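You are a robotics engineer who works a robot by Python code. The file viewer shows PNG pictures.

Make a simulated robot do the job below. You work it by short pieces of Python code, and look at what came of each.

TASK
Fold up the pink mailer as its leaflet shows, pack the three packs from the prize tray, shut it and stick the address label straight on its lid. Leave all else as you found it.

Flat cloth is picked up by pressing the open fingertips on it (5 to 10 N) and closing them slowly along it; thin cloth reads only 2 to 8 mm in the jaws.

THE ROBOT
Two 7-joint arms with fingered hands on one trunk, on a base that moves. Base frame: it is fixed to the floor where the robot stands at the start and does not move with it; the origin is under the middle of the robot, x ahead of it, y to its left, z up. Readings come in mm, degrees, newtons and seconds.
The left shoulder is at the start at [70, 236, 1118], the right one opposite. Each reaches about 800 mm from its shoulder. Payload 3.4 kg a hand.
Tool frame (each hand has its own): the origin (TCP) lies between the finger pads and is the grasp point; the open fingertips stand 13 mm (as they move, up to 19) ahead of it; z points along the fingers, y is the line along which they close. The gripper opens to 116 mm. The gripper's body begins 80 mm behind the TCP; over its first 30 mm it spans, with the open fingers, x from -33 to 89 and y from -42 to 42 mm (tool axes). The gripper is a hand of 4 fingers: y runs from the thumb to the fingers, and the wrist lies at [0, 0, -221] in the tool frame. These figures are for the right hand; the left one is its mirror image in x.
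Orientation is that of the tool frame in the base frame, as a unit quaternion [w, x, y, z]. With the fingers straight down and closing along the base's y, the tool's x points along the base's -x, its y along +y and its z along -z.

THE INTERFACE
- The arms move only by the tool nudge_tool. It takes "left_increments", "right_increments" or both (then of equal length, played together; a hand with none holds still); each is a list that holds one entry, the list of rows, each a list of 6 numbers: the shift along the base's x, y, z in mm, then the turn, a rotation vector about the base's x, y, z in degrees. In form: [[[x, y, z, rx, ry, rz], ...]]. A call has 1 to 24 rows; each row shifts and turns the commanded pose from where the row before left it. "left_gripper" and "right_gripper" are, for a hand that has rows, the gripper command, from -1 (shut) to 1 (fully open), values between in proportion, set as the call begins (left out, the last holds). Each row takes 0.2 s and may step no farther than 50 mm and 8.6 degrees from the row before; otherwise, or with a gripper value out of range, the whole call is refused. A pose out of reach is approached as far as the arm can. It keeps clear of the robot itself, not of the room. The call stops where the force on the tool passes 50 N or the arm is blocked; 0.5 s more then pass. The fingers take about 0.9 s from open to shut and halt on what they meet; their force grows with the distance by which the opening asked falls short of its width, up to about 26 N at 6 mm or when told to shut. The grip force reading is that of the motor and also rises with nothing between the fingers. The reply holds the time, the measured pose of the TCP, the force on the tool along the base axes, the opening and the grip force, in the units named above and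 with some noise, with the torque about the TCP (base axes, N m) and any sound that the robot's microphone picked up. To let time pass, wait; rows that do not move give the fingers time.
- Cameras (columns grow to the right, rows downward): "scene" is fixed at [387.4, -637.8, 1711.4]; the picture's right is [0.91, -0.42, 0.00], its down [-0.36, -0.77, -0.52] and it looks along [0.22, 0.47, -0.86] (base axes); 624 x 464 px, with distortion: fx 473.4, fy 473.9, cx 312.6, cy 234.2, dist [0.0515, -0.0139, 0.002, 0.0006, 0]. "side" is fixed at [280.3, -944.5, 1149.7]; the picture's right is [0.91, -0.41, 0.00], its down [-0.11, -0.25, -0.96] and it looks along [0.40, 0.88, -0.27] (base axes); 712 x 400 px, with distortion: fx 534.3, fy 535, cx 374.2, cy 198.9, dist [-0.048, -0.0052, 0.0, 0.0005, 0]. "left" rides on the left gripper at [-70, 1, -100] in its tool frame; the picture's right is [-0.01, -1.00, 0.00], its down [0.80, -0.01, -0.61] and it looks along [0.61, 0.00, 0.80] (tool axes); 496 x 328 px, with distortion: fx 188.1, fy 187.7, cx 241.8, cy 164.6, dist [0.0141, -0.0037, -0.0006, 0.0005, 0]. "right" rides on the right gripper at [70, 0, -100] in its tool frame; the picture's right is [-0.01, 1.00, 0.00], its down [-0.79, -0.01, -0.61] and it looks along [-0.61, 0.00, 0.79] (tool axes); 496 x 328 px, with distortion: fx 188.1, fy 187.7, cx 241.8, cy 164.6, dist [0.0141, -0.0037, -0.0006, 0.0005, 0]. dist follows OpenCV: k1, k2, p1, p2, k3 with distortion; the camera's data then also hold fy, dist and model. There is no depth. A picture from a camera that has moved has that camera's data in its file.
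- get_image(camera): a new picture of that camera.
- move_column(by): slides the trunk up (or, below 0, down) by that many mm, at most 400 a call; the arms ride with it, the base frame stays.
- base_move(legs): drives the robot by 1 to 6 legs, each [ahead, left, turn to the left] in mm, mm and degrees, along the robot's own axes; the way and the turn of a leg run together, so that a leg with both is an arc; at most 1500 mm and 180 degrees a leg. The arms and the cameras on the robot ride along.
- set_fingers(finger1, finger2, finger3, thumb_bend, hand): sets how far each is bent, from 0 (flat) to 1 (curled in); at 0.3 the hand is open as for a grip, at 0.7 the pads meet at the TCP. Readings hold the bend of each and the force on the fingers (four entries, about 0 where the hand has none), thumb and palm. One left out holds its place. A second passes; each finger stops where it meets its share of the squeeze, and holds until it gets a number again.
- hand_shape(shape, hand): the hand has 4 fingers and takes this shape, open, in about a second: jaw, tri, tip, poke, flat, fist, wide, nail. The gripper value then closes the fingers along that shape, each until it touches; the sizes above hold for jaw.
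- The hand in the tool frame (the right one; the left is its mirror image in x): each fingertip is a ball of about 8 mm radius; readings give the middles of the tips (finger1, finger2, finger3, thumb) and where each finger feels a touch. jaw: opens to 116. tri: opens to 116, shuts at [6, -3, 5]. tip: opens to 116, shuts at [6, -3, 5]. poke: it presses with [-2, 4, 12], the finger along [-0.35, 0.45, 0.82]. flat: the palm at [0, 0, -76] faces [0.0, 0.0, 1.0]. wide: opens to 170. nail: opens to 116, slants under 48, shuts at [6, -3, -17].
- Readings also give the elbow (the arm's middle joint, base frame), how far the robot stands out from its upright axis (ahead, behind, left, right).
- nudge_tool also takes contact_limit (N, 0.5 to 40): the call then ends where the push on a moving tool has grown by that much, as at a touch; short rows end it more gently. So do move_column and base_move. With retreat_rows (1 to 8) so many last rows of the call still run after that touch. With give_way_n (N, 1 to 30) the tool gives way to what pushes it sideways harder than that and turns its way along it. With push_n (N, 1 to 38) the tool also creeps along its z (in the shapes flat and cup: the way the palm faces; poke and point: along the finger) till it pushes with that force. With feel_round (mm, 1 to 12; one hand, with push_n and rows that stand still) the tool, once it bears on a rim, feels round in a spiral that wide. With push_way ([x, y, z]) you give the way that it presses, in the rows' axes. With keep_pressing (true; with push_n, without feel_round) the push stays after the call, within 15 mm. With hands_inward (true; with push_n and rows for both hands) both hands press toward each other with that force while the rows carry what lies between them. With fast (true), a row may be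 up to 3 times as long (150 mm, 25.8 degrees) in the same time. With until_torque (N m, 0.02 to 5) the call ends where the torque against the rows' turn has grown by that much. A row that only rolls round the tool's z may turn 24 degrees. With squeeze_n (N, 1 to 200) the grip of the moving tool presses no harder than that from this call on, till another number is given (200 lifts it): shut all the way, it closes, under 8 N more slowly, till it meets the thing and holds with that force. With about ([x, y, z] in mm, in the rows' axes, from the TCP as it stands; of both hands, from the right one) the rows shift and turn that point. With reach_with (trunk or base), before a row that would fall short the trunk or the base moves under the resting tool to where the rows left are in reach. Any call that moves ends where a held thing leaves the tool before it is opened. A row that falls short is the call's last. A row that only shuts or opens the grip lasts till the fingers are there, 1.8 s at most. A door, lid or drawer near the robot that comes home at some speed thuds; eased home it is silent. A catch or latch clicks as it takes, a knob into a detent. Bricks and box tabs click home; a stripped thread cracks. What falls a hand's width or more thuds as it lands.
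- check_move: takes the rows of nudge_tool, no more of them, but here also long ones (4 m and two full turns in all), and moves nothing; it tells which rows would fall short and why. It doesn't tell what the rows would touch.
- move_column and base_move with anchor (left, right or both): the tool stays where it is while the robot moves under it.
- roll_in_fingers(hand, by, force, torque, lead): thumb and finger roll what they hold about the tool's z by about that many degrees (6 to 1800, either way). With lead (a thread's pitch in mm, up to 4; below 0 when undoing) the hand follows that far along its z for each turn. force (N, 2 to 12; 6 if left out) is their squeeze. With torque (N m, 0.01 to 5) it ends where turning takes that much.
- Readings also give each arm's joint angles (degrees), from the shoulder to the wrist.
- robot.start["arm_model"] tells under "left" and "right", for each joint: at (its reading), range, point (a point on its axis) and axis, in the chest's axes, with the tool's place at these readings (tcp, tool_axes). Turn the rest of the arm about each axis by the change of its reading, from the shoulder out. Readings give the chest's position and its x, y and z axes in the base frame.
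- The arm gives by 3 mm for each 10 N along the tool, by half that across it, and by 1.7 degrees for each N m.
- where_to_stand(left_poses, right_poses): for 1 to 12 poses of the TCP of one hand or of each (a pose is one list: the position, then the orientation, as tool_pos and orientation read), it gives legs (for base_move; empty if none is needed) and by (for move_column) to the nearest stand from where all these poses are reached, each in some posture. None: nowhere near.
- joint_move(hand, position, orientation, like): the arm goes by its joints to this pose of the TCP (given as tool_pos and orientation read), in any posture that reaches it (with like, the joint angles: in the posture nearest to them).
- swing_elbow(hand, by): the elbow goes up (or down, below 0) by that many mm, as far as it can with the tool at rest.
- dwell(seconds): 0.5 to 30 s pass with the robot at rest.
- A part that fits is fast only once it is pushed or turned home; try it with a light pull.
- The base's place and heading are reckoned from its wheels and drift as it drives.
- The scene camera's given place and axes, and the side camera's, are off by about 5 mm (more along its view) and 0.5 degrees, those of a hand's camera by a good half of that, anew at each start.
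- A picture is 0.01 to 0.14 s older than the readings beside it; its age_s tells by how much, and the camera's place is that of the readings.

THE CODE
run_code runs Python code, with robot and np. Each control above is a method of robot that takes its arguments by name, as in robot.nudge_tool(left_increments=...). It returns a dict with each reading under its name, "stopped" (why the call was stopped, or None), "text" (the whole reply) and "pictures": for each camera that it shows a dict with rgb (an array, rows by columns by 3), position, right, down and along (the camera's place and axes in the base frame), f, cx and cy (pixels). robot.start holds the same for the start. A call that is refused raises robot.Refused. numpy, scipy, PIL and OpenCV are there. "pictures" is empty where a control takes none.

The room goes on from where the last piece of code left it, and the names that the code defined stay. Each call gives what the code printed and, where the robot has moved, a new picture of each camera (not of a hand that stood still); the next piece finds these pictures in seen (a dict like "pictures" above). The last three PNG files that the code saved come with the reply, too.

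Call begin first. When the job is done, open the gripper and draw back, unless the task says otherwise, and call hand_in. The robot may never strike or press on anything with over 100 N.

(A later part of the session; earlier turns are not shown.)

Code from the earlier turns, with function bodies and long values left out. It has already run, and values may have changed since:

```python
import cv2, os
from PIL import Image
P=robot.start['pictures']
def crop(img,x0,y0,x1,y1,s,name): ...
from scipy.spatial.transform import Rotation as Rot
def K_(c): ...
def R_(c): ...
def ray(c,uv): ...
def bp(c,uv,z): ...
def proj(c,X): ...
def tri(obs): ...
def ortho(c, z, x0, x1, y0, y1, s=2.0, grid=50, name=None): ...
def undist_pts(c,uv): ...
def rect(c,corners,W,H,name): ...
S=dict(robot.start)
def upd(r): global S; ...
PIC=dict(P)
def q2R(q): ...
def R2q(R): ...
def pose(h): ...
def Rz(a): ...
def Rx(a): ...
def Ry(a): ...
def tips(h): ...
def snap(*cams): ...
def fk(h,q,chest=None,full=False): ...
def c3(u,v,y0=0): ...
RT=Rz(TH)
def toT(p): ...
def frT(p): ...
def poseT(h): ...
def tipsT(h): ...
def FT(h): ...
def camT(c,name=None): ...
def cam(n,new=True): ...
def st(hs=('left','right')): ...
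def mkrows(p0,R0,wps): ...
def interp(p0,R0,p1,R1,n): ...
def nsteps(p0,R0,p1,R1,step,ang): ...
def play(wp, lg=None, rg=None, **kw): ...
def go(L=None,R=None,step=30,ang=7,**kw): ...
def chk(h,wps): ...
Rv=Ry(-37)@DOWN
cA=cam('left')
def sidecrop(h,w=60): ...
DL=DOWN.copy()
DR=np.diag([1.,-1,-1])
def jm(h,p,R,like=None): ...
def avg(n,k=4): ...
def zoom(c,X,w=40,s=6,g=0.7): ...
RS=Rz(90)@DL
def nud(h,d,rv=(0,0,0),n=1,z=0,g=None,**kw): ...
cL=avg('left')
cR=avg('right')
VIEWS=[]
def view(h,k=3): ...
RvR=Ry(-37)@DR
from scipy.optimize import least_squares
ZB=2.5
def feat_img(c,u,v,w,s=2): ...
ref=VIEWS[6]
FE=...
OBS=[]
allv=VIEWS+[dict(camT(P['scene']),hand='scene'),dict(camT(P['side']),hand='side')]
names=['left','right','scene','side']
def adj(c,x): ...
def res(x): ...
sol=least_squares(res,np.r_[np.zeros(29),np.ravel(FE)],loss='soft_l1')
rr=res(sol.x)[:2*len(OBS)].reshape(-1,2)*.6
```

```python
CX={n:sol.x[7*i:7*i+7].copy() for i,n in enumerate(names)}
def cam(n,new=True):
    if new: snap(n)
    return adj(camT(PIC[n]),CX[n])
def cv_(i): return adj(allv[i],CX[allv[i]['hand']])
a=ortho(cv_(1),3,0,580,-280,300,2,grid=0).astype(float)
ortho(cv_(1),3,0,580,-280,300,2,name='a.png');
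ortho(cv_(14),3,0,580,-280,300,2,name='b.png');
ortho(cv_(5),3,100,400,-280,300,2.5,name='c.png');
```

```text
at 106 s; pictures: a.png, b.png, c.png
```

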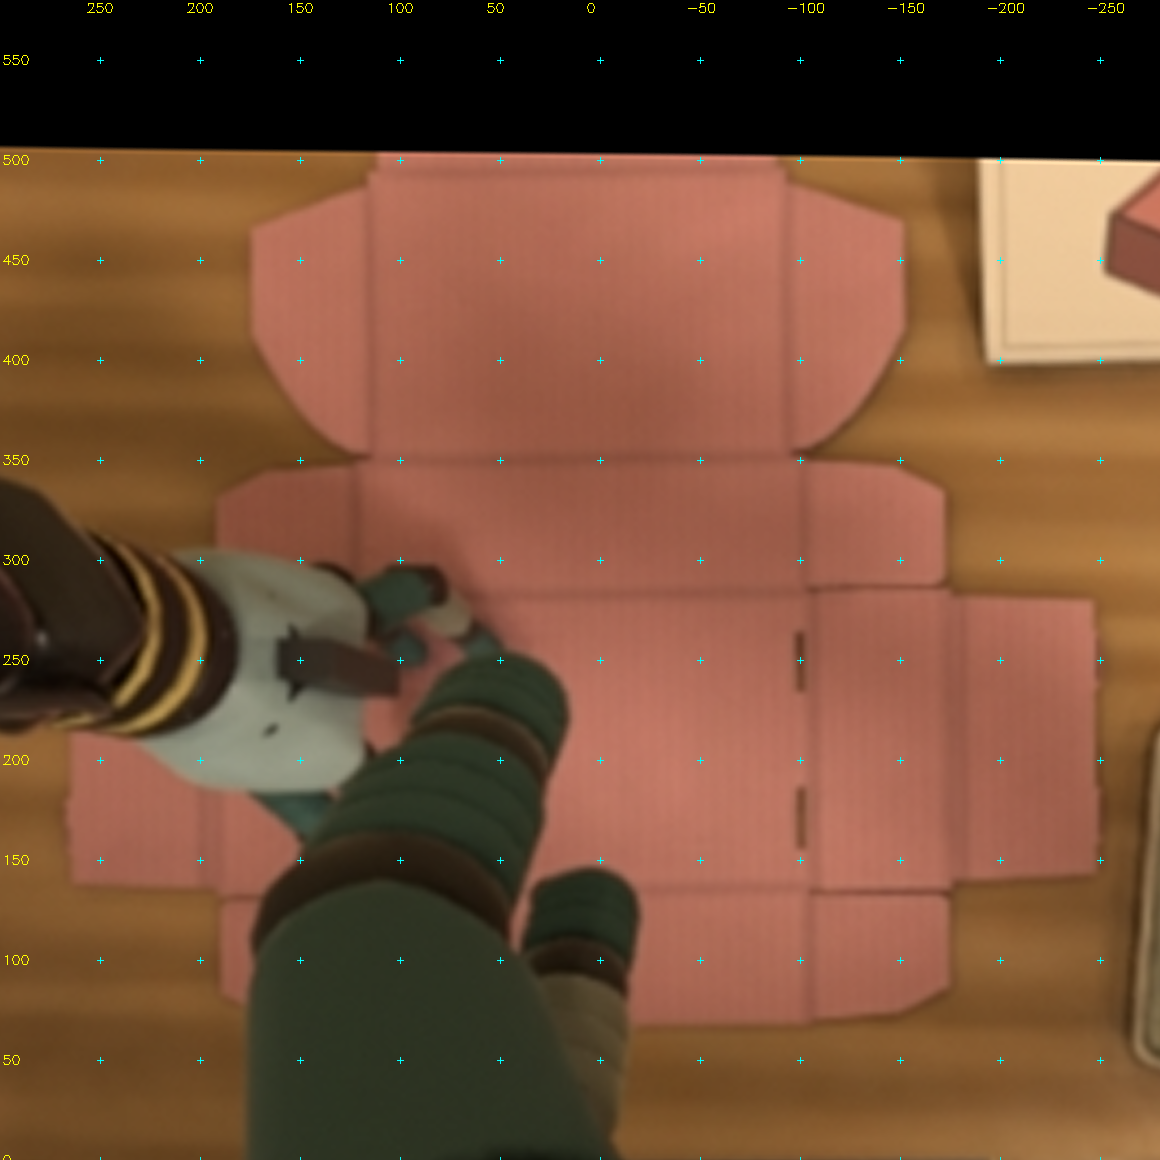

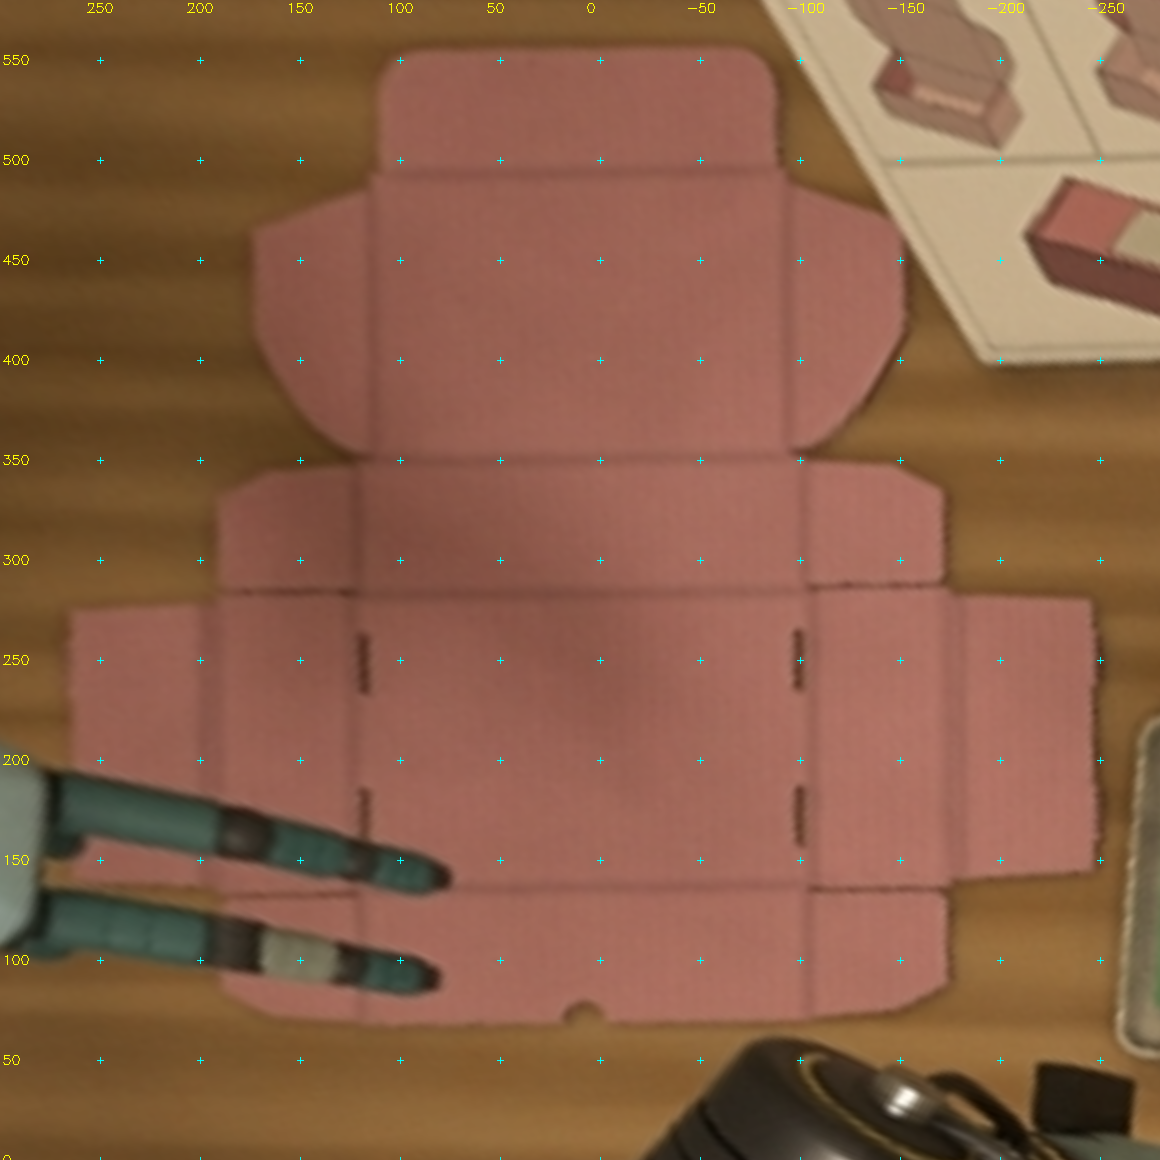

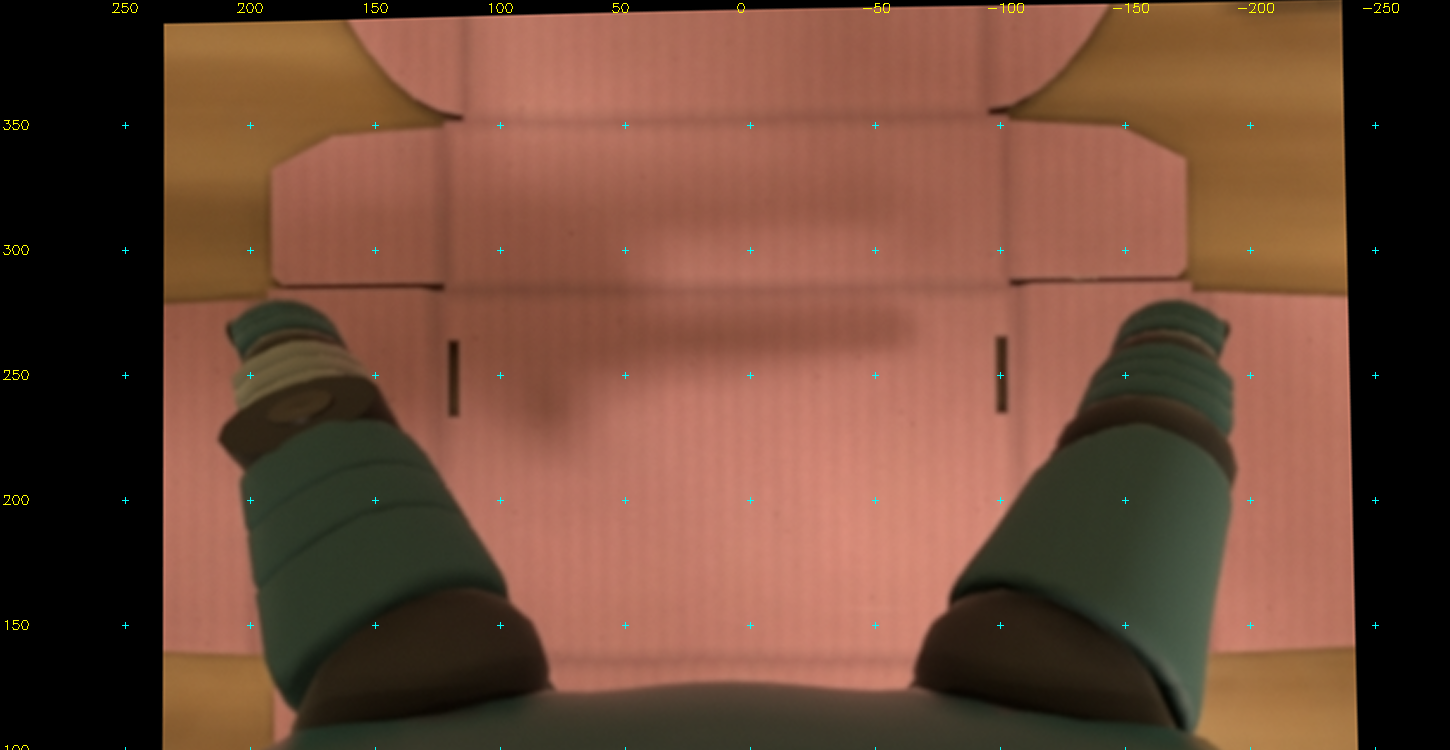

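```python
CMD={h:poseT(h) for h in('left','right')}
def sync(h): CMD[h]=poseT(h)
def play(wp,lg=None,rg=None,**kw):
    n=len(next(iter(wp.values()))); r=None
    for i in range(0,n,24):
        a=dict(kw)
        for h in wp: a[h+'_increments']=[mkrows(*CMD[h],wp[h][i:i+24])]
        if lg is not None and 'left' in wp: a['left_gripper']=lg
        if rg is not None and 'right' in wp: a['right_gripper']=rg
        r=upd(robot.nudge_tool(**a))
        for h in wp:
            p,R=wp[h][min(i+23,n-1)]; CMD[h]=(np.array(p,float),R)
            if r['stopped'] or 'push_n' in kw or 'give_way_n' in kw: sync(h)
            e=np.linalg.norm(poseT(h)[0]-CMD[h][0])
            if e>5: print('  off by',h,poseT(h)[0]-CMD[h][0])
        if r['stopped']: break
    return r
def go(L=None,R=None,step=30,ang=7,hold=0,**kw):
    tg={h:t for h,t in (('left',L),('right',R)) if t is not None}
    for h in tg:
        p,Rm=tg[h]; p0,R0=CMD[h]
        tg[h]=(p0 if p is None else np.array(p,float),R0 if Rm is None else Rm)
    n=max(nsteps(*CMD[h],*tg[h],step,ang) for h in tg)
    return play({h:interp(*CMD[h],*tg[h],n)+[tg[h]]*hold for h in tg},**kw)
def mv(h,p=None,R=None,g=None,**kw):
    if h=='left': return go(L=(p,R),lg=g,**kw)
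    return go(R=(p,R),rg=g,**kw)
def rel(h,d,**kw): return mv(h,CMD[h][0]+np.array(d,float),None,**kw)
def grip(h,g,n=4,**kw): return play({h:[CMD[h]]*n},lg=g,rg=g,**kw)
def trim(h):
    # make my record of the commanded pose agree with the free-air measured pose
    upd(robot.dwell(seconds=0.5)); print('trim',h,poseT(h)[0]-CMD[h][0],Rot.from_matrix(poseT(h)[1]@CMD[h][1].T).as_rotvec(degrees=True)); sync(h)
def jm(h,p,R,like=None):
    a=dict(hand=h,position=[float(x) for x in frT(p)],orientation=R2q(RT@R))
    if like is not None: a['like']=[float(x) for x in like]
    r=upd(robot.joint_move(**a)); CMD[h]=(np.array(p,float),R); return r
def shape(h,s): return upd(robot.hand_shape(shape=s,hand=h))
def fing(h,f1=None,f2=None,f3=None,th=None):
    a={k:v for k,v in dict(finger1=f1,finger2=f2,finger3=f3,thumb_bend=th).items() if v is not None}
    return upd(robot.set_fingers(hand=h,**a))
def chk(h,wps):
    return robot.check_move(**{h+'_increments':[mkrows(*CMD[h],wps)]})['text']
shape('right','nail'); shape('left','jaw')
RN=Ry(-8)@RS
go(R=((70,-55,60),RN),rg=-0.22); trim('right')
go(L=((230,80,60),RS),lg=-0.2); trim('left')
mv('left',(230,80,22)); trim('left'); mv('left',(230,80,19))
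r=play({'left':[CMD['left']]*4},push_n=8,keep_pressing=True); st()
print(tipsT('right'))
```

```text
trim right [-0.5  0.7 -2.6] [ 0.3 -0.1 -0.2]
trim left [-0.1  2.9 -0.1] [-0.   0.  -0.2]
trim left [-0.5 -1.1  0.3] [0. 0. 0.]
left p [229.3  80.3  17.1] z [0.0, -0.0, -1.0] y [-1.0, 0.0, -0.0] F [ 0.3  1.3 10.2] w 46.7 ff [3.0, 2.1, 1.6, 0.1, 3.1, 0.0] 
   q [60.2, 8.4, -84.7, 54.5, -115.1, 73.7, 48.2] elb [ 15.9 278.3 334.2]
right p [ 67.9 -54.2  56.7] z [0.14, 0.0, -0.99] y [-0.99, 0.01, -0.14] F [-0.6  0.3 -0.5] w 44.6 ff [0.0, 0.0, 0.0, 0.0, 0.1, 0.0] 
   q [45.5, 36.7, -81.9, 116.0, -138.0, 85.9, 78.0] elb [ -49.  -344.3  308.4]
[[ 38.3 -73.6  67.2]
 [ 38.2 -34.9  67.1]
 [ 92.9 -35.4  74.5]
 [ 92.2 -73.9  74.8]]
at 117 s; pictures: scene, right, left, side
```

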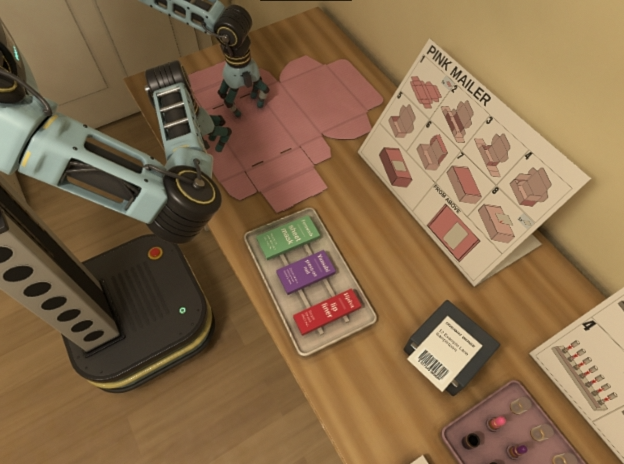

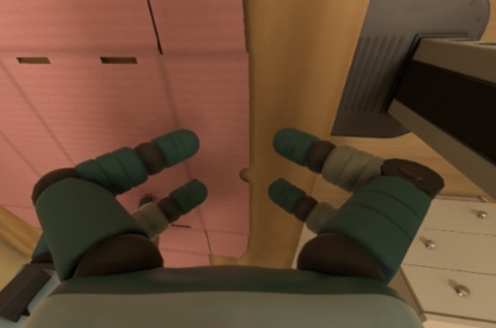

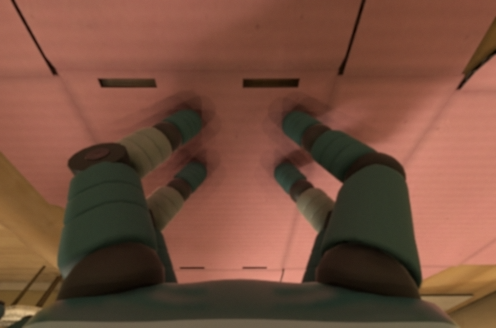

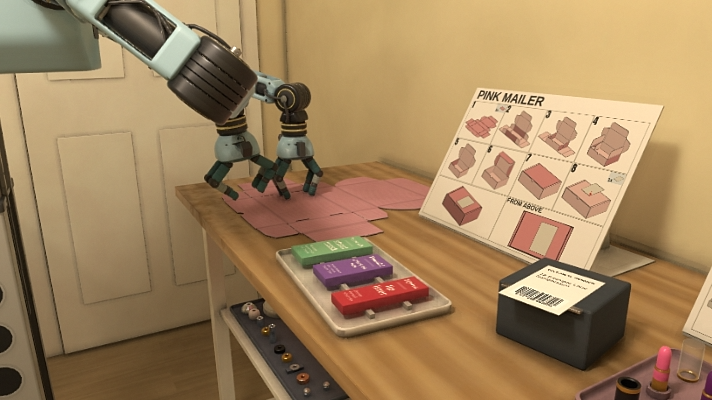

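```python
def ft(h):
    print(h,'p',poseT(h)[0],'F',FT(h),'ff',S[h+'_finger forces'],'tips',tipsT(h).round(1).tolist())
mv('right',(78,-55,12),RN,hold=2); ft('right')
mv('right',(78,-55,-8),step=1.5,contact_limit=2); ft('right')
for i in range(4):
    rel('right',(0,0,-0.7),hold=3); ft('right')
    if FT('right')[2]>2.5: break
st('left')
```

```text
right p [ 77.6 -53.1  11.7] F [-0.4 -0.2  0.1] ff [0.0, 0.0, 0.0, 0.0, 0.1, 0.1] tips [[48.2, -72.7, 22.4], [47.6, -34.0, 22.0], [103.6, -33.9, 29.5], [102.3, -71.7, 29.0]]
  STOP: stopped in row 13 (right hand): the force on the tool changed by as much as was asked; the commanded pose now lies on the row's line, as far along as the tool got
right p [ 77.  -54.1  -0.9] F [0.2 0.4 0.2] ff [0.3, 0.6, 0.0, 0.0, 0.0, 0.0] tips [[47.6, -73.7, 9.9], [47.1, -35.1, 9.4], [103.0, -35.0, 16.9], [101.7, -72.8, 16.3]]
right p [ 76.5 -51.3  -2. ] F [ 0.1 -0.8  3.5] ff [1.8, 1.7, 0.1, 0.1, 0.0, 0.0] tips [[46.7, -69.9, 8.9], [46.9, -32.7, 8.9], [102.6, -32.1, 15.7], [101.3, -69.9, 15.1]]
left p [231.5  79.9  17. ] z [-0.0, -0.01, -1.0] y [-1.0, 0.01, 0.0] F [-1.   0.9  8.5] w 47.1 ff [0.0, 5.5, 2.8, 0.1, 0.2, 0.0] 
   q [60.2, 8.5, -84.5, 54.7, -114.9, 73.7, 48.1] elb [ 15.  277.7 334.7]
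at 123 s; pictures: scene, right, side
```

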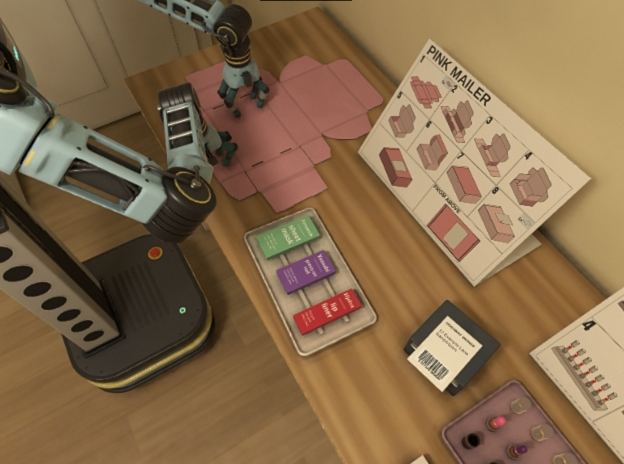

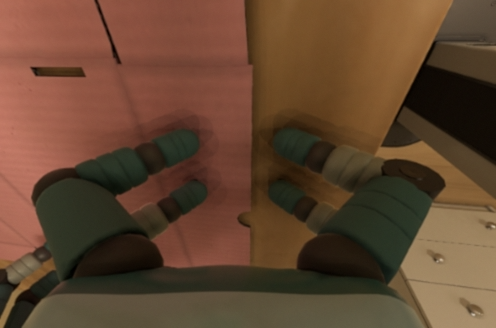

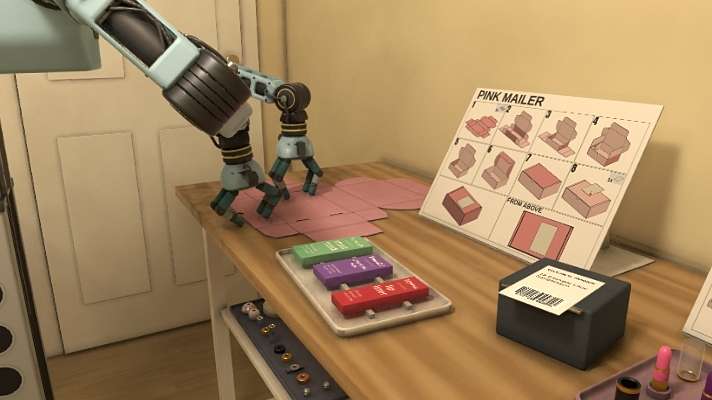

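```python
ims=[]
for i in range(7):
    rel('right',(5 if i<2 else 3,0,0),step=2,hold=3); ft('right'); print('   L',FT('left'))
    if i>=1: ims.append(zoom(cam('right'),tipsT('right')[:2].mean(0)+[10,0,-5],60,4))
    if FT('right')[0]<-7: break
while len(ims)<6: ims.append(ims[-1]*0)
Image.fromarray(np.vstack([np.hstack(ims[:3]),np.hstack(ims[3:6])])).save('a.png')
```

```text
right p [ 81.8 -52.8  -1.5] F [-2.1  0.4  5. ] ff [1.8, 3.0, 0.1, 0.0, 0.0, 0.0] tips [[52.7, -72.5, 9.0], [52.1, -34.0, 8.8], [107.9, -33.7, 16.2], [106.6, -71.5, 15.6]]
   L [-0.1  1.9  8.7]
right p [ 85.5 -51.7  -2.5] F [-2.8  0.9  8.1] ff [3.0, 4.4, 0.0, 0.1, 0.0, 0.0] tips [[56.5, -71.5, 8.1], [55.8, -33.0, 7.9], [111.7, -32.6, 15.1], [110.4, -70.4, 14.5]]
   L [0.5 0.4 6.3]
right p [ 88.8 -53.2  -1.2] F [-1.7  0.2  5.7] ff [1.7, 3.2, 0.0, 0.1, 0.0, 0.0] tips [[59.7, -72.9, 9.3], [59.1, -34.4, 9.1], [114.9, -34.0, 16.5], [113.6, -71.8, 15.9]]
   L [-0.6  1.9  8.8]
right p [ 93.3 -53.8  -2.8] F [-2.9  0.5  6.2] ff [2.7, 4.0, 0.0, 0.1, 0.0, 0.0] tips [[64.2, -73.5, 7.7], [63.5, -35.0, 7.5], [119.3, -34.6, 14.9], [118.1, -72.5, 14.3]]
   L [0.9 1.5 7.1]
right p [ 94.6 -52.9  -1.1] F [-5.6 -1.1  6.6] ff [3.3, 5.4, 0.0, 0.1, 0.0, 0.0] tips [[65.5, -72.6, 9.4], [64.9, -34.1, 9.3], [120.7, -33.9, 16.5], [119.4, -71.7, 15.9]]
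   L [1.3 0.9 7.4]
right p [ 97.8 -54.5  -0.8] F [-6.1 -0.8  5.3] ff [1.9, 5.2, 0.1, 0.1, 0.1, 0.0] tips [[68.8, -74.3, 9.8], [68.1, -35.8, 9.6], [123.9, -35.4, 16.8], [122.7, -73.2, 16.2]]
   L [1.2 1.6 8.9]
right p [100.4 -55.   -0.8] F [-5.6 -2.2  8. ] ff [2.5, 9.2, 0.1, 0.0, 0.0, 0.0] tips [[71.9, -74.2, 10.6], [70.6, -36.4, 9.7], [126.4, -35.8, 16.9], [125.3, -73.6, 16.1]]
   L [0.9 2.  8.9]
at 133 s; pictures: scene, right, side, a.png
```

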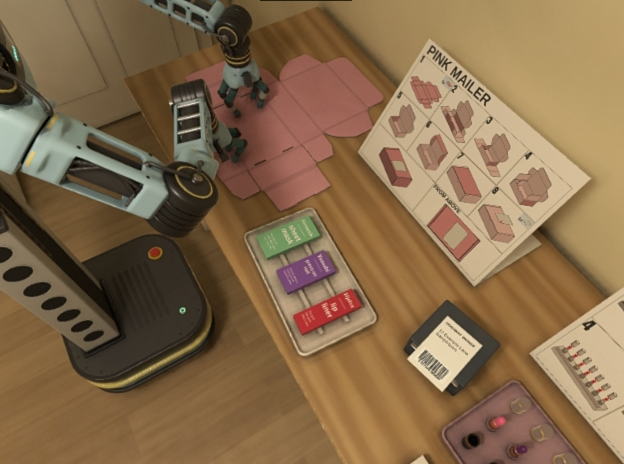

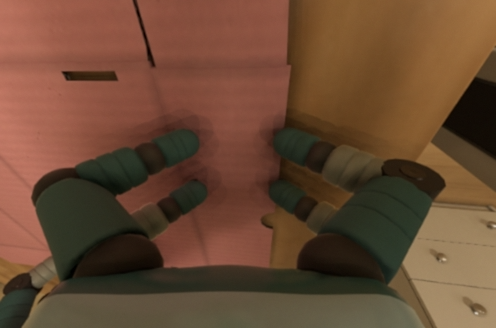

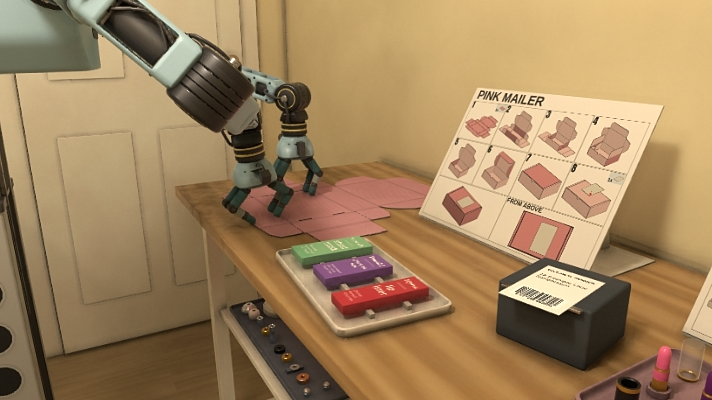

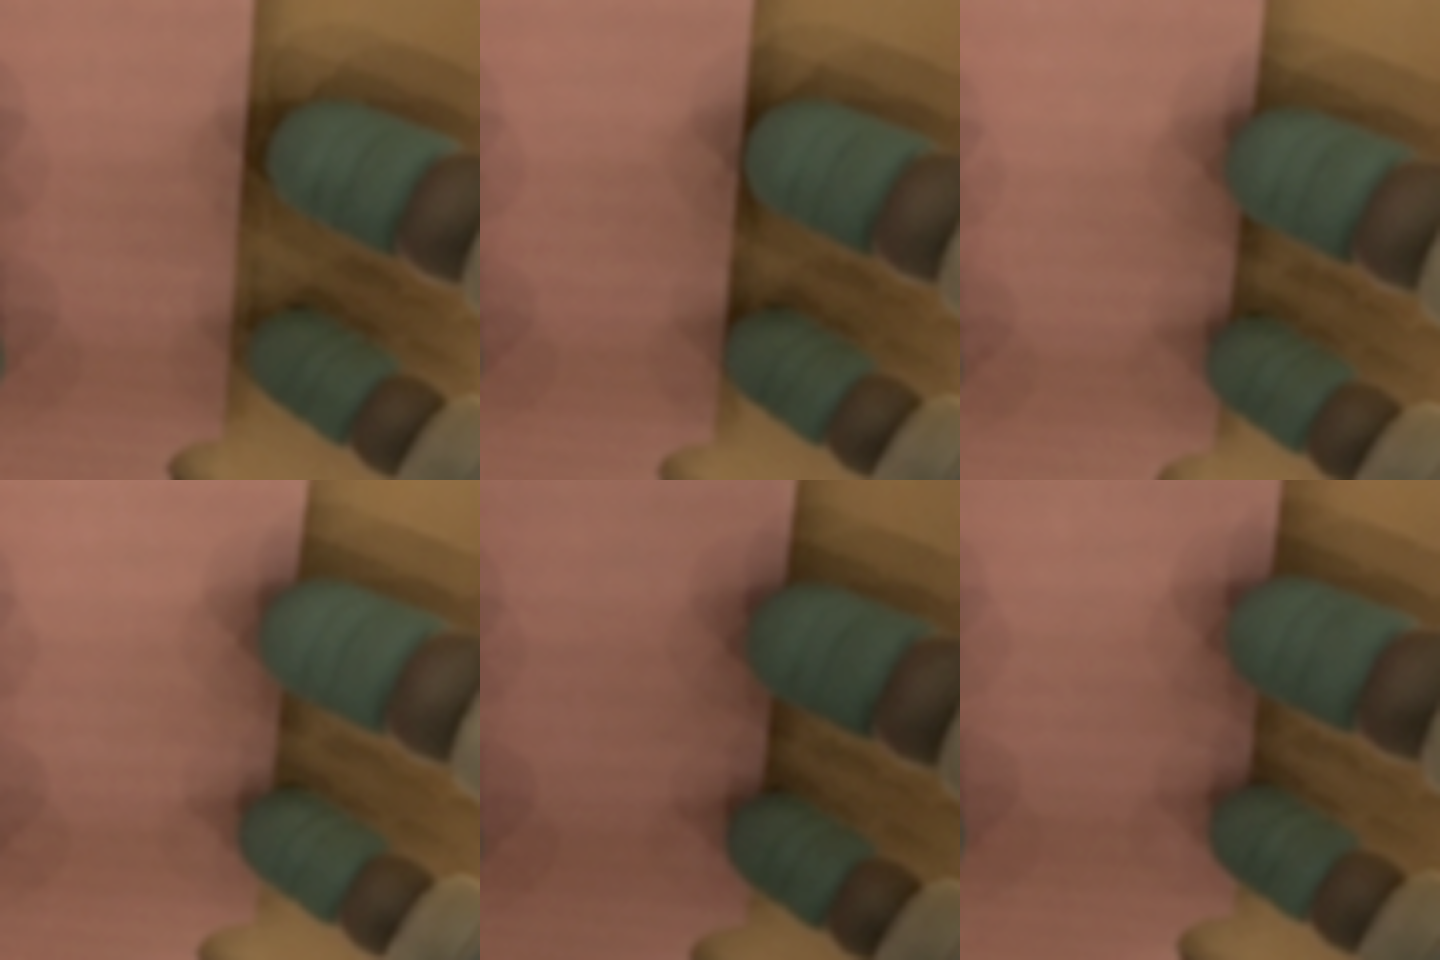

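```python
ims=[]
for i in range(4):
    rel('right',(0.7,0,3),step=1.5,hold=3); ft('right'); print('   L',FT('left'))
    ims.append(np.hstack([zoom(cam('right'),tipsT('right')[:2].mean(0)+[10,0,-5],90,2),zoom(cam('side'),(80,-80,10),45,4)]))
Image.fromarray(np.vstack([np.hstack(ims[:2]),np.hstack(ims[2:])])).save('a.png')
```

```text
right p [101.5 -53.8  -0.6] F [-3.7 -1.9  2.3] ff [0.9, 5.0, 0.0, 0.0, 0.0, 0.0] tips [[71.7, -72.6, 9.8], [71.8, -35.0, 9.7], [127.6, -34.7, 17.1], [126.3, -72.5, 16.5]]
   L [-0.7  1.   8.1]
right p [102.7 -53.8   2.2] F [-2.5 -0.3 -0.4] ff [0.1, 2.4, 0.0, 0.1, 0.1, 0.0] tips [[73.3, -72.4, 13.3], [72.9, -35.0, 12.4], [128.7, -34.6, 20.0], [127.5, -72.5, 19.4]]
   L [0.8 1.  8.5]
right p [103.7 -53.    6. ] F [-0.4 -0.6  0.1] ff [0.0, 0.1, 0.1, 0.0, 0.1, 0.0] tips [[74.3, -71.6, 17.1], [73.9, -34.2, 16.2], [129.7, -33.8, 23.8], [128.4, -71.6, 23.2]]
   L [1.2 0.6 7.7]
right p [106.2 -54.6   8.4] F [-0.9  0.2  0.2] ff [0.0, 0.0, 0.0, 0.0, 0.1, 0.1] tips [[76.7, -73.3, 19.5], [76.4, -35.9, 18.5], [132.1, -35.5, 26.2], [130.9, -73.3, 25.6]]
   L [-0.3  0.5  8.4]
at 140 s; pictures: scene, right, side, a.png
```

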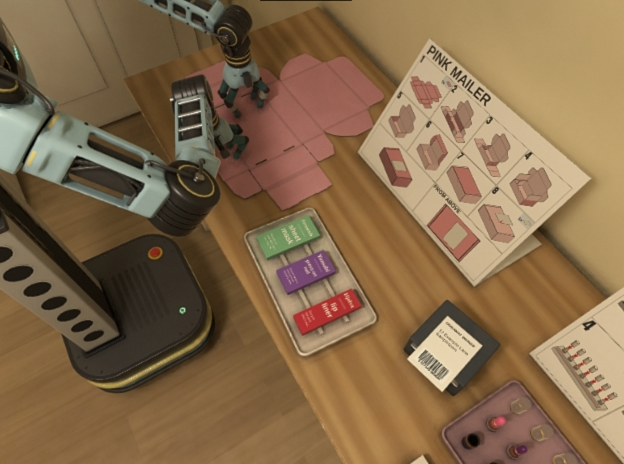

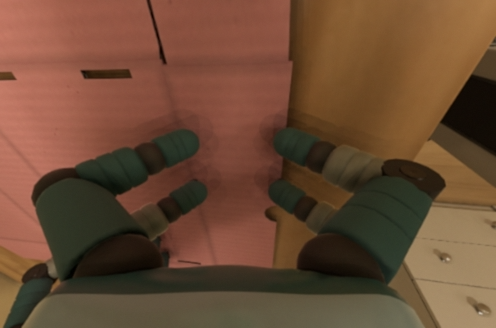

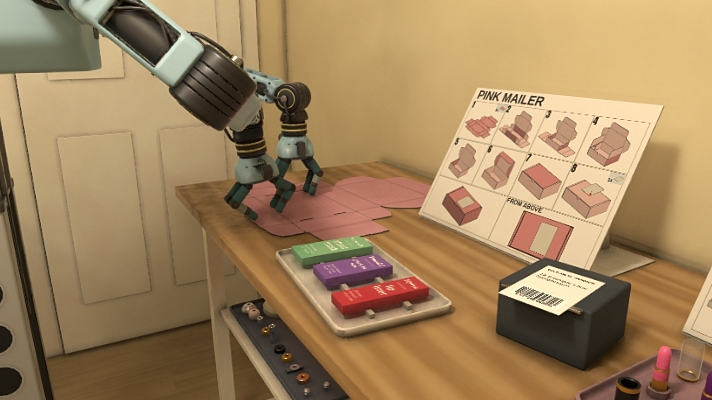

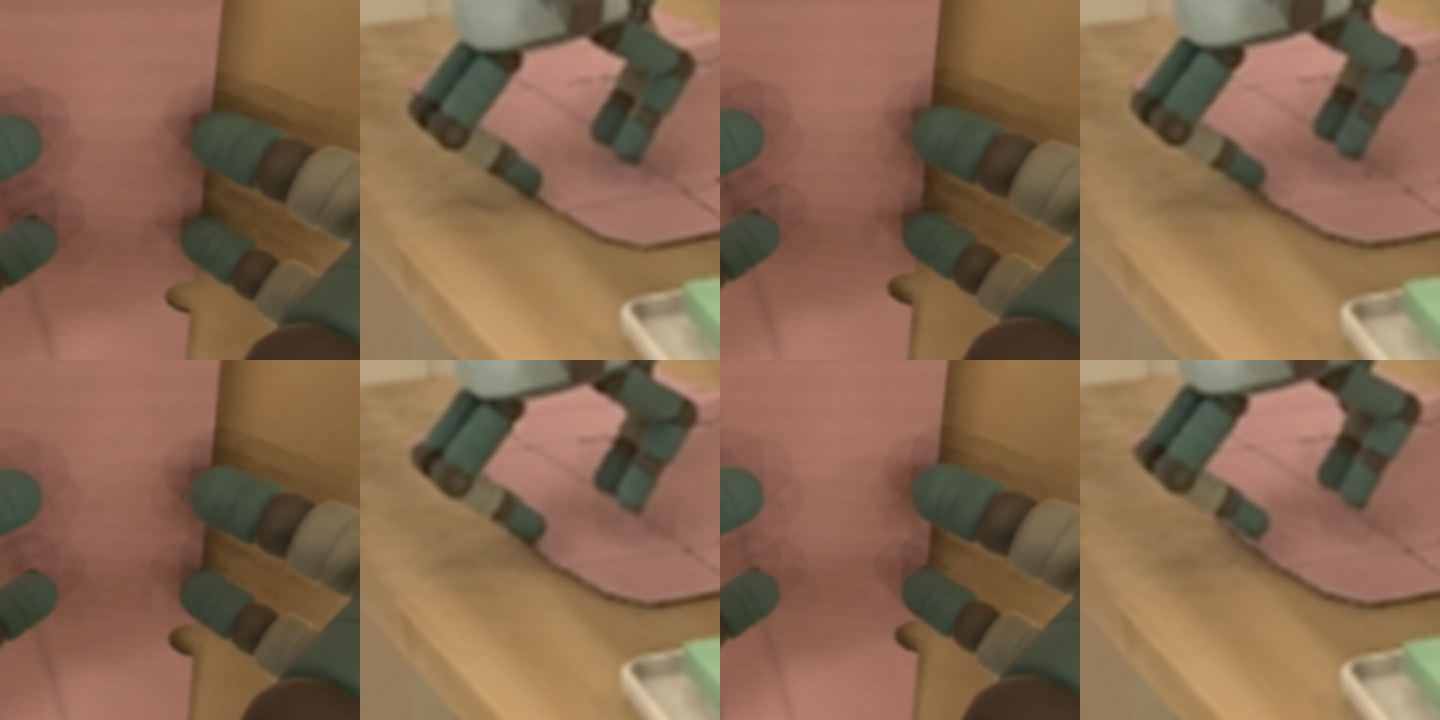

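```python
ims=[]
for i in range(2):
    rel('right',(2,0,5),step=1.5,hold=3); ft('right'); print('   L',FT('left'))
    ims.append(np.hstack([zoom(cam('right'),tipsT('right')[:2].mean(0)+[10,0,-5],120,3),zoom(cam('side'),(80,-80,10),60,6)]))
Image.fromarray(np.vstack(ims)).save('a.png')
```

```text
right p [107.3 -55.   13.9] F [ 0.2 -0.6 -0.4] ff [0.0, 0.1, 0.0, 0.1, 0.0, 0.1] tips [[77.9, -73.7, 25.0], [77.5, -36.3, 24.0], [133.3, -35.9, 31.7], [132.0, -73.7, 31.1]]
   L [-1.4 -0.6  8.3]
right p [107.  -55.2  20. ] F [0.4 0.8 0.9] ff [0.1, 0.0, 0.1, 0.1, 0.0, 0.0] tips [[77.5, -73.8, 31.1], [77.2, -36.4, 30.1], [133.0, -36.1, 37.8], [131.7, -73.9, 37.2]]
   L [-0.8 -0.3  8. ]
at 143 s; pictures: scene, right, side, a.png
```

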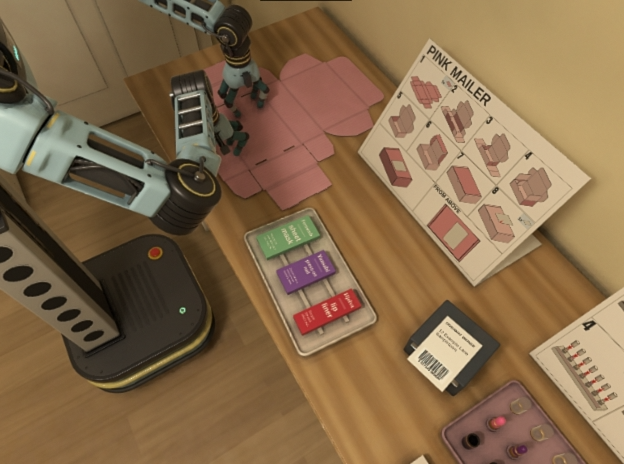

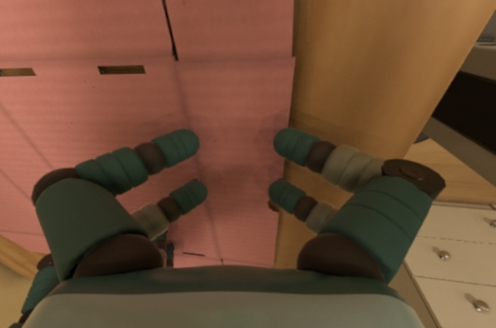

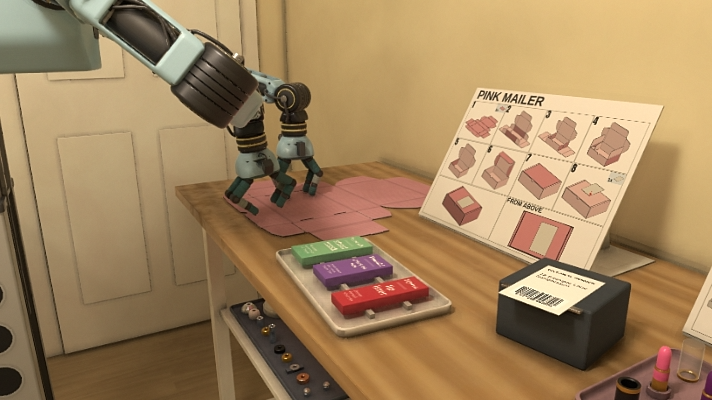

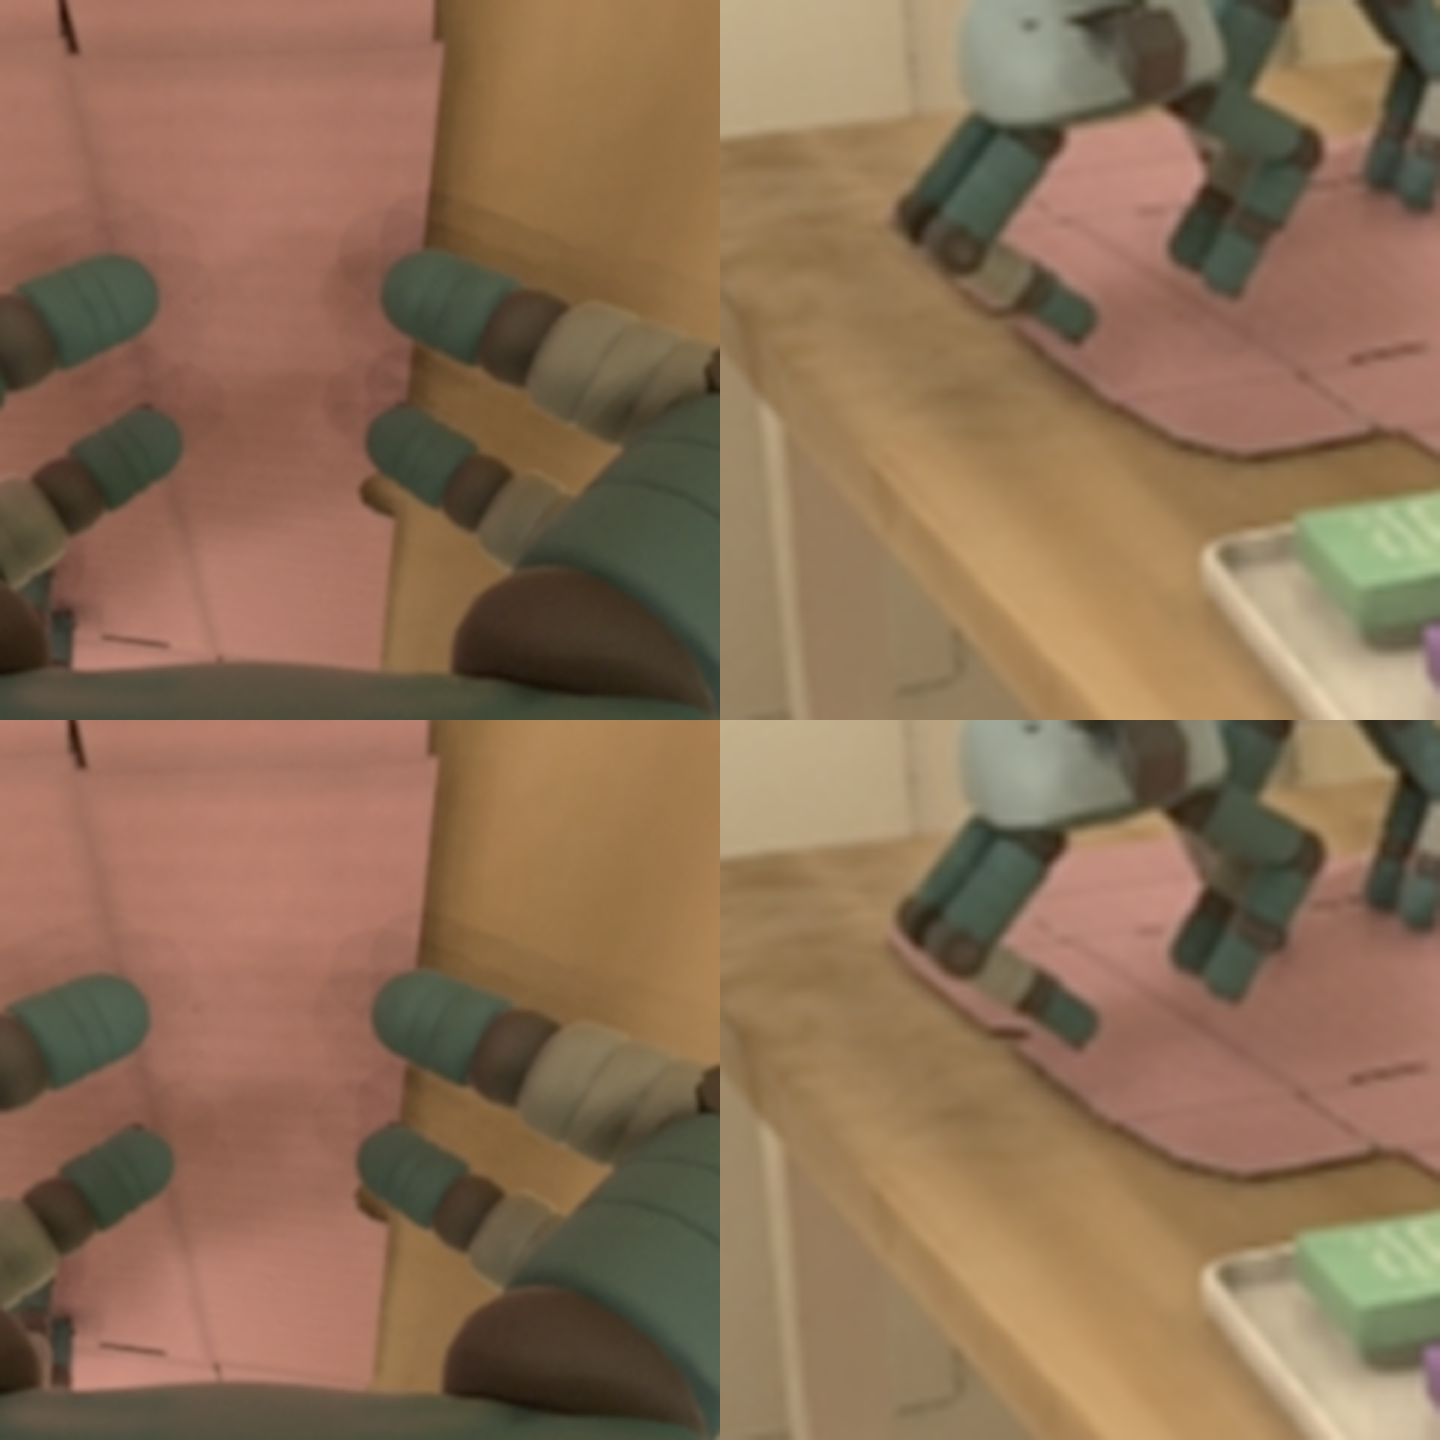

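```python
BX=dict(u=209.5,v=9.,psi=0.4,w=2.5,F=0,B=0,FL=0,FR=0,BL=0,BR=0,L=0,R=0,L2=0,R2=0,L3=0,R3=0,lid=0,DL=0,DR=0,T=0)
def T4(R=np.eye(3),t=(0,0,0)):
    M=np.eye(4);M[:3,:3]=R;M[:3,3]=t;return M
def child(M,origin,dirdeg,ang):
    # child frame: x away from hinge, y along hinge, z = inner face normal
    return M@T4(Rz(dirdeg),(*origin,0))@T4(Ry(-ang))
def frames(b):
    f={}; f['base']=T4(Rz(b['psi']),(b['u'],b['v'],b['w']))
    f['F']=child(f['base'],(-73.5,0),180,b['F']); f['B']=child(f['base'],(73.5,0),0,b['B'])
    f['FL']=child(f['F'],(0,-112.5),-90,b['FL']); f['FR']=child(f['F'],(0,112.5),90,b['FR'])
    f['BL']=child(f['B'],(0,112.5),90,b['BL']); f['BR']=child(f['B'],(0,-112.5),-90,b['BR'])
    for s,sg in(('L',1),('R',-1)):
        f[s]=child(f['base'],(0,sg*115.5),sg*90,b[s]); f[s+'2']=child(f[s],(67,0),0,b[s+'2']); f[s+'3']=child(f[s+'2'],(8,0),0,b[s+'3'])
        f['D'+s]=None
    f['lid']=child(f['B'],(68,0),0,b['lid']); f['T']=child(f['lid'],(142,0),0,b['T'])
    f['DL']=child(f['lid'],(0,103.5),90,b['DL']); f['DR']=child(f['lid'],(0,-103.5),-90,b['DR'])
    return f
ear=np.array([(0,3),(67,3),(70,6),(70,51),(46,63.5),(0,66.5)],float)
dust=np.array([(0,2),(10,3),(22,9),(36,22),(48,39),(59,60),(59,116),(0,137)],float)
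mir=lambda p:p*[1,-1]
POLY=dict(base=[(-73.5,-115.5),(73.5,-115.5),(73.5,115.5),(-73.5,115.5)],
 F=[(0,-112.5),(68,-112.5),(68,-10),(61,-7),(58,0),(61,7),(68,10),(68,112.5),(0,112.5)],B=[(0,-112.5),(68,-112.5),(68,112.5),(0,112.5)],
 FL=ear,FR=mir(ear),BL=mir(ear),BR=ear,
 lid=[(0,-103.5),(142,-103.5),(142,103.5),(0,103.5)],T=[(0,-99),(48,-99),(59,-95),(63,-84),(63,84),(59,95),(48,99),(0,99)],DL=mir(dust),DR=dust)
for s in 'LR':
    POLY[s]=[(0,-75.5),(67,-75.5),(67,75.5),(0,75.5)];POLY[s+'2']=[(0,-71.5),(8,-71),(8,71),(0,71.5)];POLY[s+'3']=[(0,-71),(65,-68.5),(65,68.5),(0,71)]
def pt(b,n,x,y,z=0): return (frames(b)[n]@np.array([x,y,z,1.]))[:3]
def polys(b):
    f=frames(b); out={}
    for n,p in POLY.items():
        p=np.array(p,float); out[n]=(np.c_[p,np.zeros(len(p)),np.ones(len(p))]@f[n].T)[:,:3]
    for i,(a,s) in enumerate([(a,s) for a in(-39.5,39.5) for s in(-1,1)]):
        out['slot%d'%i]=np.array([(f['base']@np.array([a+da,s*109.3+db,0,1]))[:3] for da,db in[(-15,-2),(15,-2),(15,2),(-15,2)]])
    return out
def overlay(c,b=None,box=None,s=2.5,only=None,draw=True,gam=0.8):
    b=b or BX; im=c['rgb']
    x0,y0,x1,y1=box or (0,0,im.shape[1],im.shape[0])
    im=(255*(im[y0:y1,x0:x1]/255.)**gam).astype(np.uint8)
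    im=cv2.resize(np.ascontiguousarray(im),None,fx=s,fy=s,interpolation=cv2.INTER_CUBIC)
    if not draw: return im
    for n,p in polys(b).items():
        if only and n not in only: continue
        for k in range(len(p)):
            X=np.linspace(p[k],p[(k+1)%len(p)],8); Y=(X-c['position'])@R_(c).T
            ok=(Y[:,2]>10)&(np.hypot(Y[:,0],Y[:,1])<1.8*Y[:,2])
            if ok.sum()<2: continue
            uv=(proj(c,X[ok])-[x0,y0]+.5)*s-.5
            cv2.polylines(im,[np.round(uv*8).astype(np.int32)],False,(0,255,255),1,cv2.LINE_AA,3)
    return im
def save(im,n='a.png'): Image.fromarray(im).save(n)
def fit(obs,free,b=None):
    # obs: (cam, uv, panel, x, y)
    b=dict(b or BX)
    def r(x):
        bb=dict(b,**dict(zip(free,x))); return np.r_[np.ravel([proj(c,pt(bb,n,px,py))-uv for c,uv,n,px,py in obs]),(x-x0)*0.003]
    x0=np.array([b[k] for k in free],float); s=least_squares(r,x0)
    print('fit',dict(zip(free,s.x.round(1).tolist())),'res',r(s.x)[:2*len(obs)].round(1)); return dict(b,**dict(zip(free,s.x)))
def edgefit(cs,free,b=None,only=None,iters=(10,6,4,3),verbose=True):
    # fit dark creases/cuts and pink outline by local search along the edge normals
    from scipy.ndimage import map_coordinates as mc
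    b=dict(b or BX); G=[]
    for c in cs:
        im=c['rgb'].astype(np.float32)+4
        pk=cv2.GaussianBlur(np.log(im[...,2]/im[...,1])+np.log(im[...,0]/im[...,1]),(0,0),0.8)
        G.append(pk)
    for rad in iters:
        obs=[];f=frames(b)
        for c,pk in zip(cs,G):
            im=c['rgb']
            for n,p in POLY.items():
                if only and n not in only: continue
                p=np.array(p,float);cen=p.mean(0)
                for k in range(len(p)):
                    A,B=p[k],p[(k+1)%len(p)]; Ln=np.linalg.norm(B-A)
                    if Ln<9 or (A[0]==0 and B[0]==0) or n=='base': continue
                    for t in (np.arange(int(Ln/8))+.5)/int(Ln/8):
                        q=A+(B-A)*t; X=(f[n]@np.r_[q,0,1])[:3]; Y=R_(c)@(X-c['position'])
                        if Y[2]<20 or np.hypot(*Y[:2])>1.5*Y[2]: continue
                        uv,uv2,uc=proj(c,[X,(f[n]@np.r_[q+(B-A)/Ln,0,1])[:3],(f[n]@np.r_[q+(cen-q)*0.1,0,1])[:3]])
                        d=uv2-uv; d/=np.linalg.norm(d); nn=np.array([-d[1],d[0]]); nn*=-np.sign(nn@(uc-uv))
                        if not(8<uv[0]<im.shape[1]-8 and 8<uv[1]<im.shape[0]-8): continue
                        ss=np.arange(-rad-2,rad+2.01,.25); L_=uv+ss[:,None]*nn; v=mc(pk,[L_[:,1],L_[:,0]],order=1,mode='nearest')
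                        g=v[:-16]-v[16:]; i=np.argmax(g)
                        if g[i]<0.15 or v[i]<0.28 or i in(0,len(g)-1): continue
                        seg=v[i:i+17]; mid=(seg[0]+seg[-1])/2; j=np.argmax(seg<mid); 
                        obs.append((c,uv+nn*ss[i+j]-nn*.12,nn,n,q))
        if len(obs)<5: print('too few edges'); return b
        def r(x):
            ff=frames(dict(b,**dict(zip(free,x)))); out=[]
            for c in cs:
                oo=[o for o in obs if o[0] is c]
                if not oo: continue
                uv=proj(c,[(ff[n]@np.r_[q,0,1])[:3] for _,_,_,n,q in oo]).reshape(-1,2)
                out.append(((uv-np.array([o[1] for o in oo]))*np.array([o[2] for o in oo])).sum(1))
            return np.r_[np.concatenate(out),(x-x0)*0.02]
        x0=np.array([b[k] for k in free],float); s=least_squares(r,x0,loss='cauchy',f_scale=0.8); b.update(zip(free,s.x))
    if verbose: print('edgefit',len(obs),{k:round(float(b[k]),1) for k in free},'med',np.median(np.abs(s.fun)).round(2))
    return b
cr,cl,cs_,cd=avg('right'),avg('left'),avg('scene'),avg('side')
b=edgefit([cs_],['u','v','psi'],dict(BX,psi=3))
b=edgefit([cs_,cd,cr],['u','v','psi','F'],b)
save(overlay(cr,b)); save(overlay(cd,b,(200,150,450,260),5),'b.png'); save(overlay(cs_,b,(160,40,400,230),4),'c.png')
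```

```text
too few edges
too few edges
at 143 s; pictures: a.png, b.png, c.png
```

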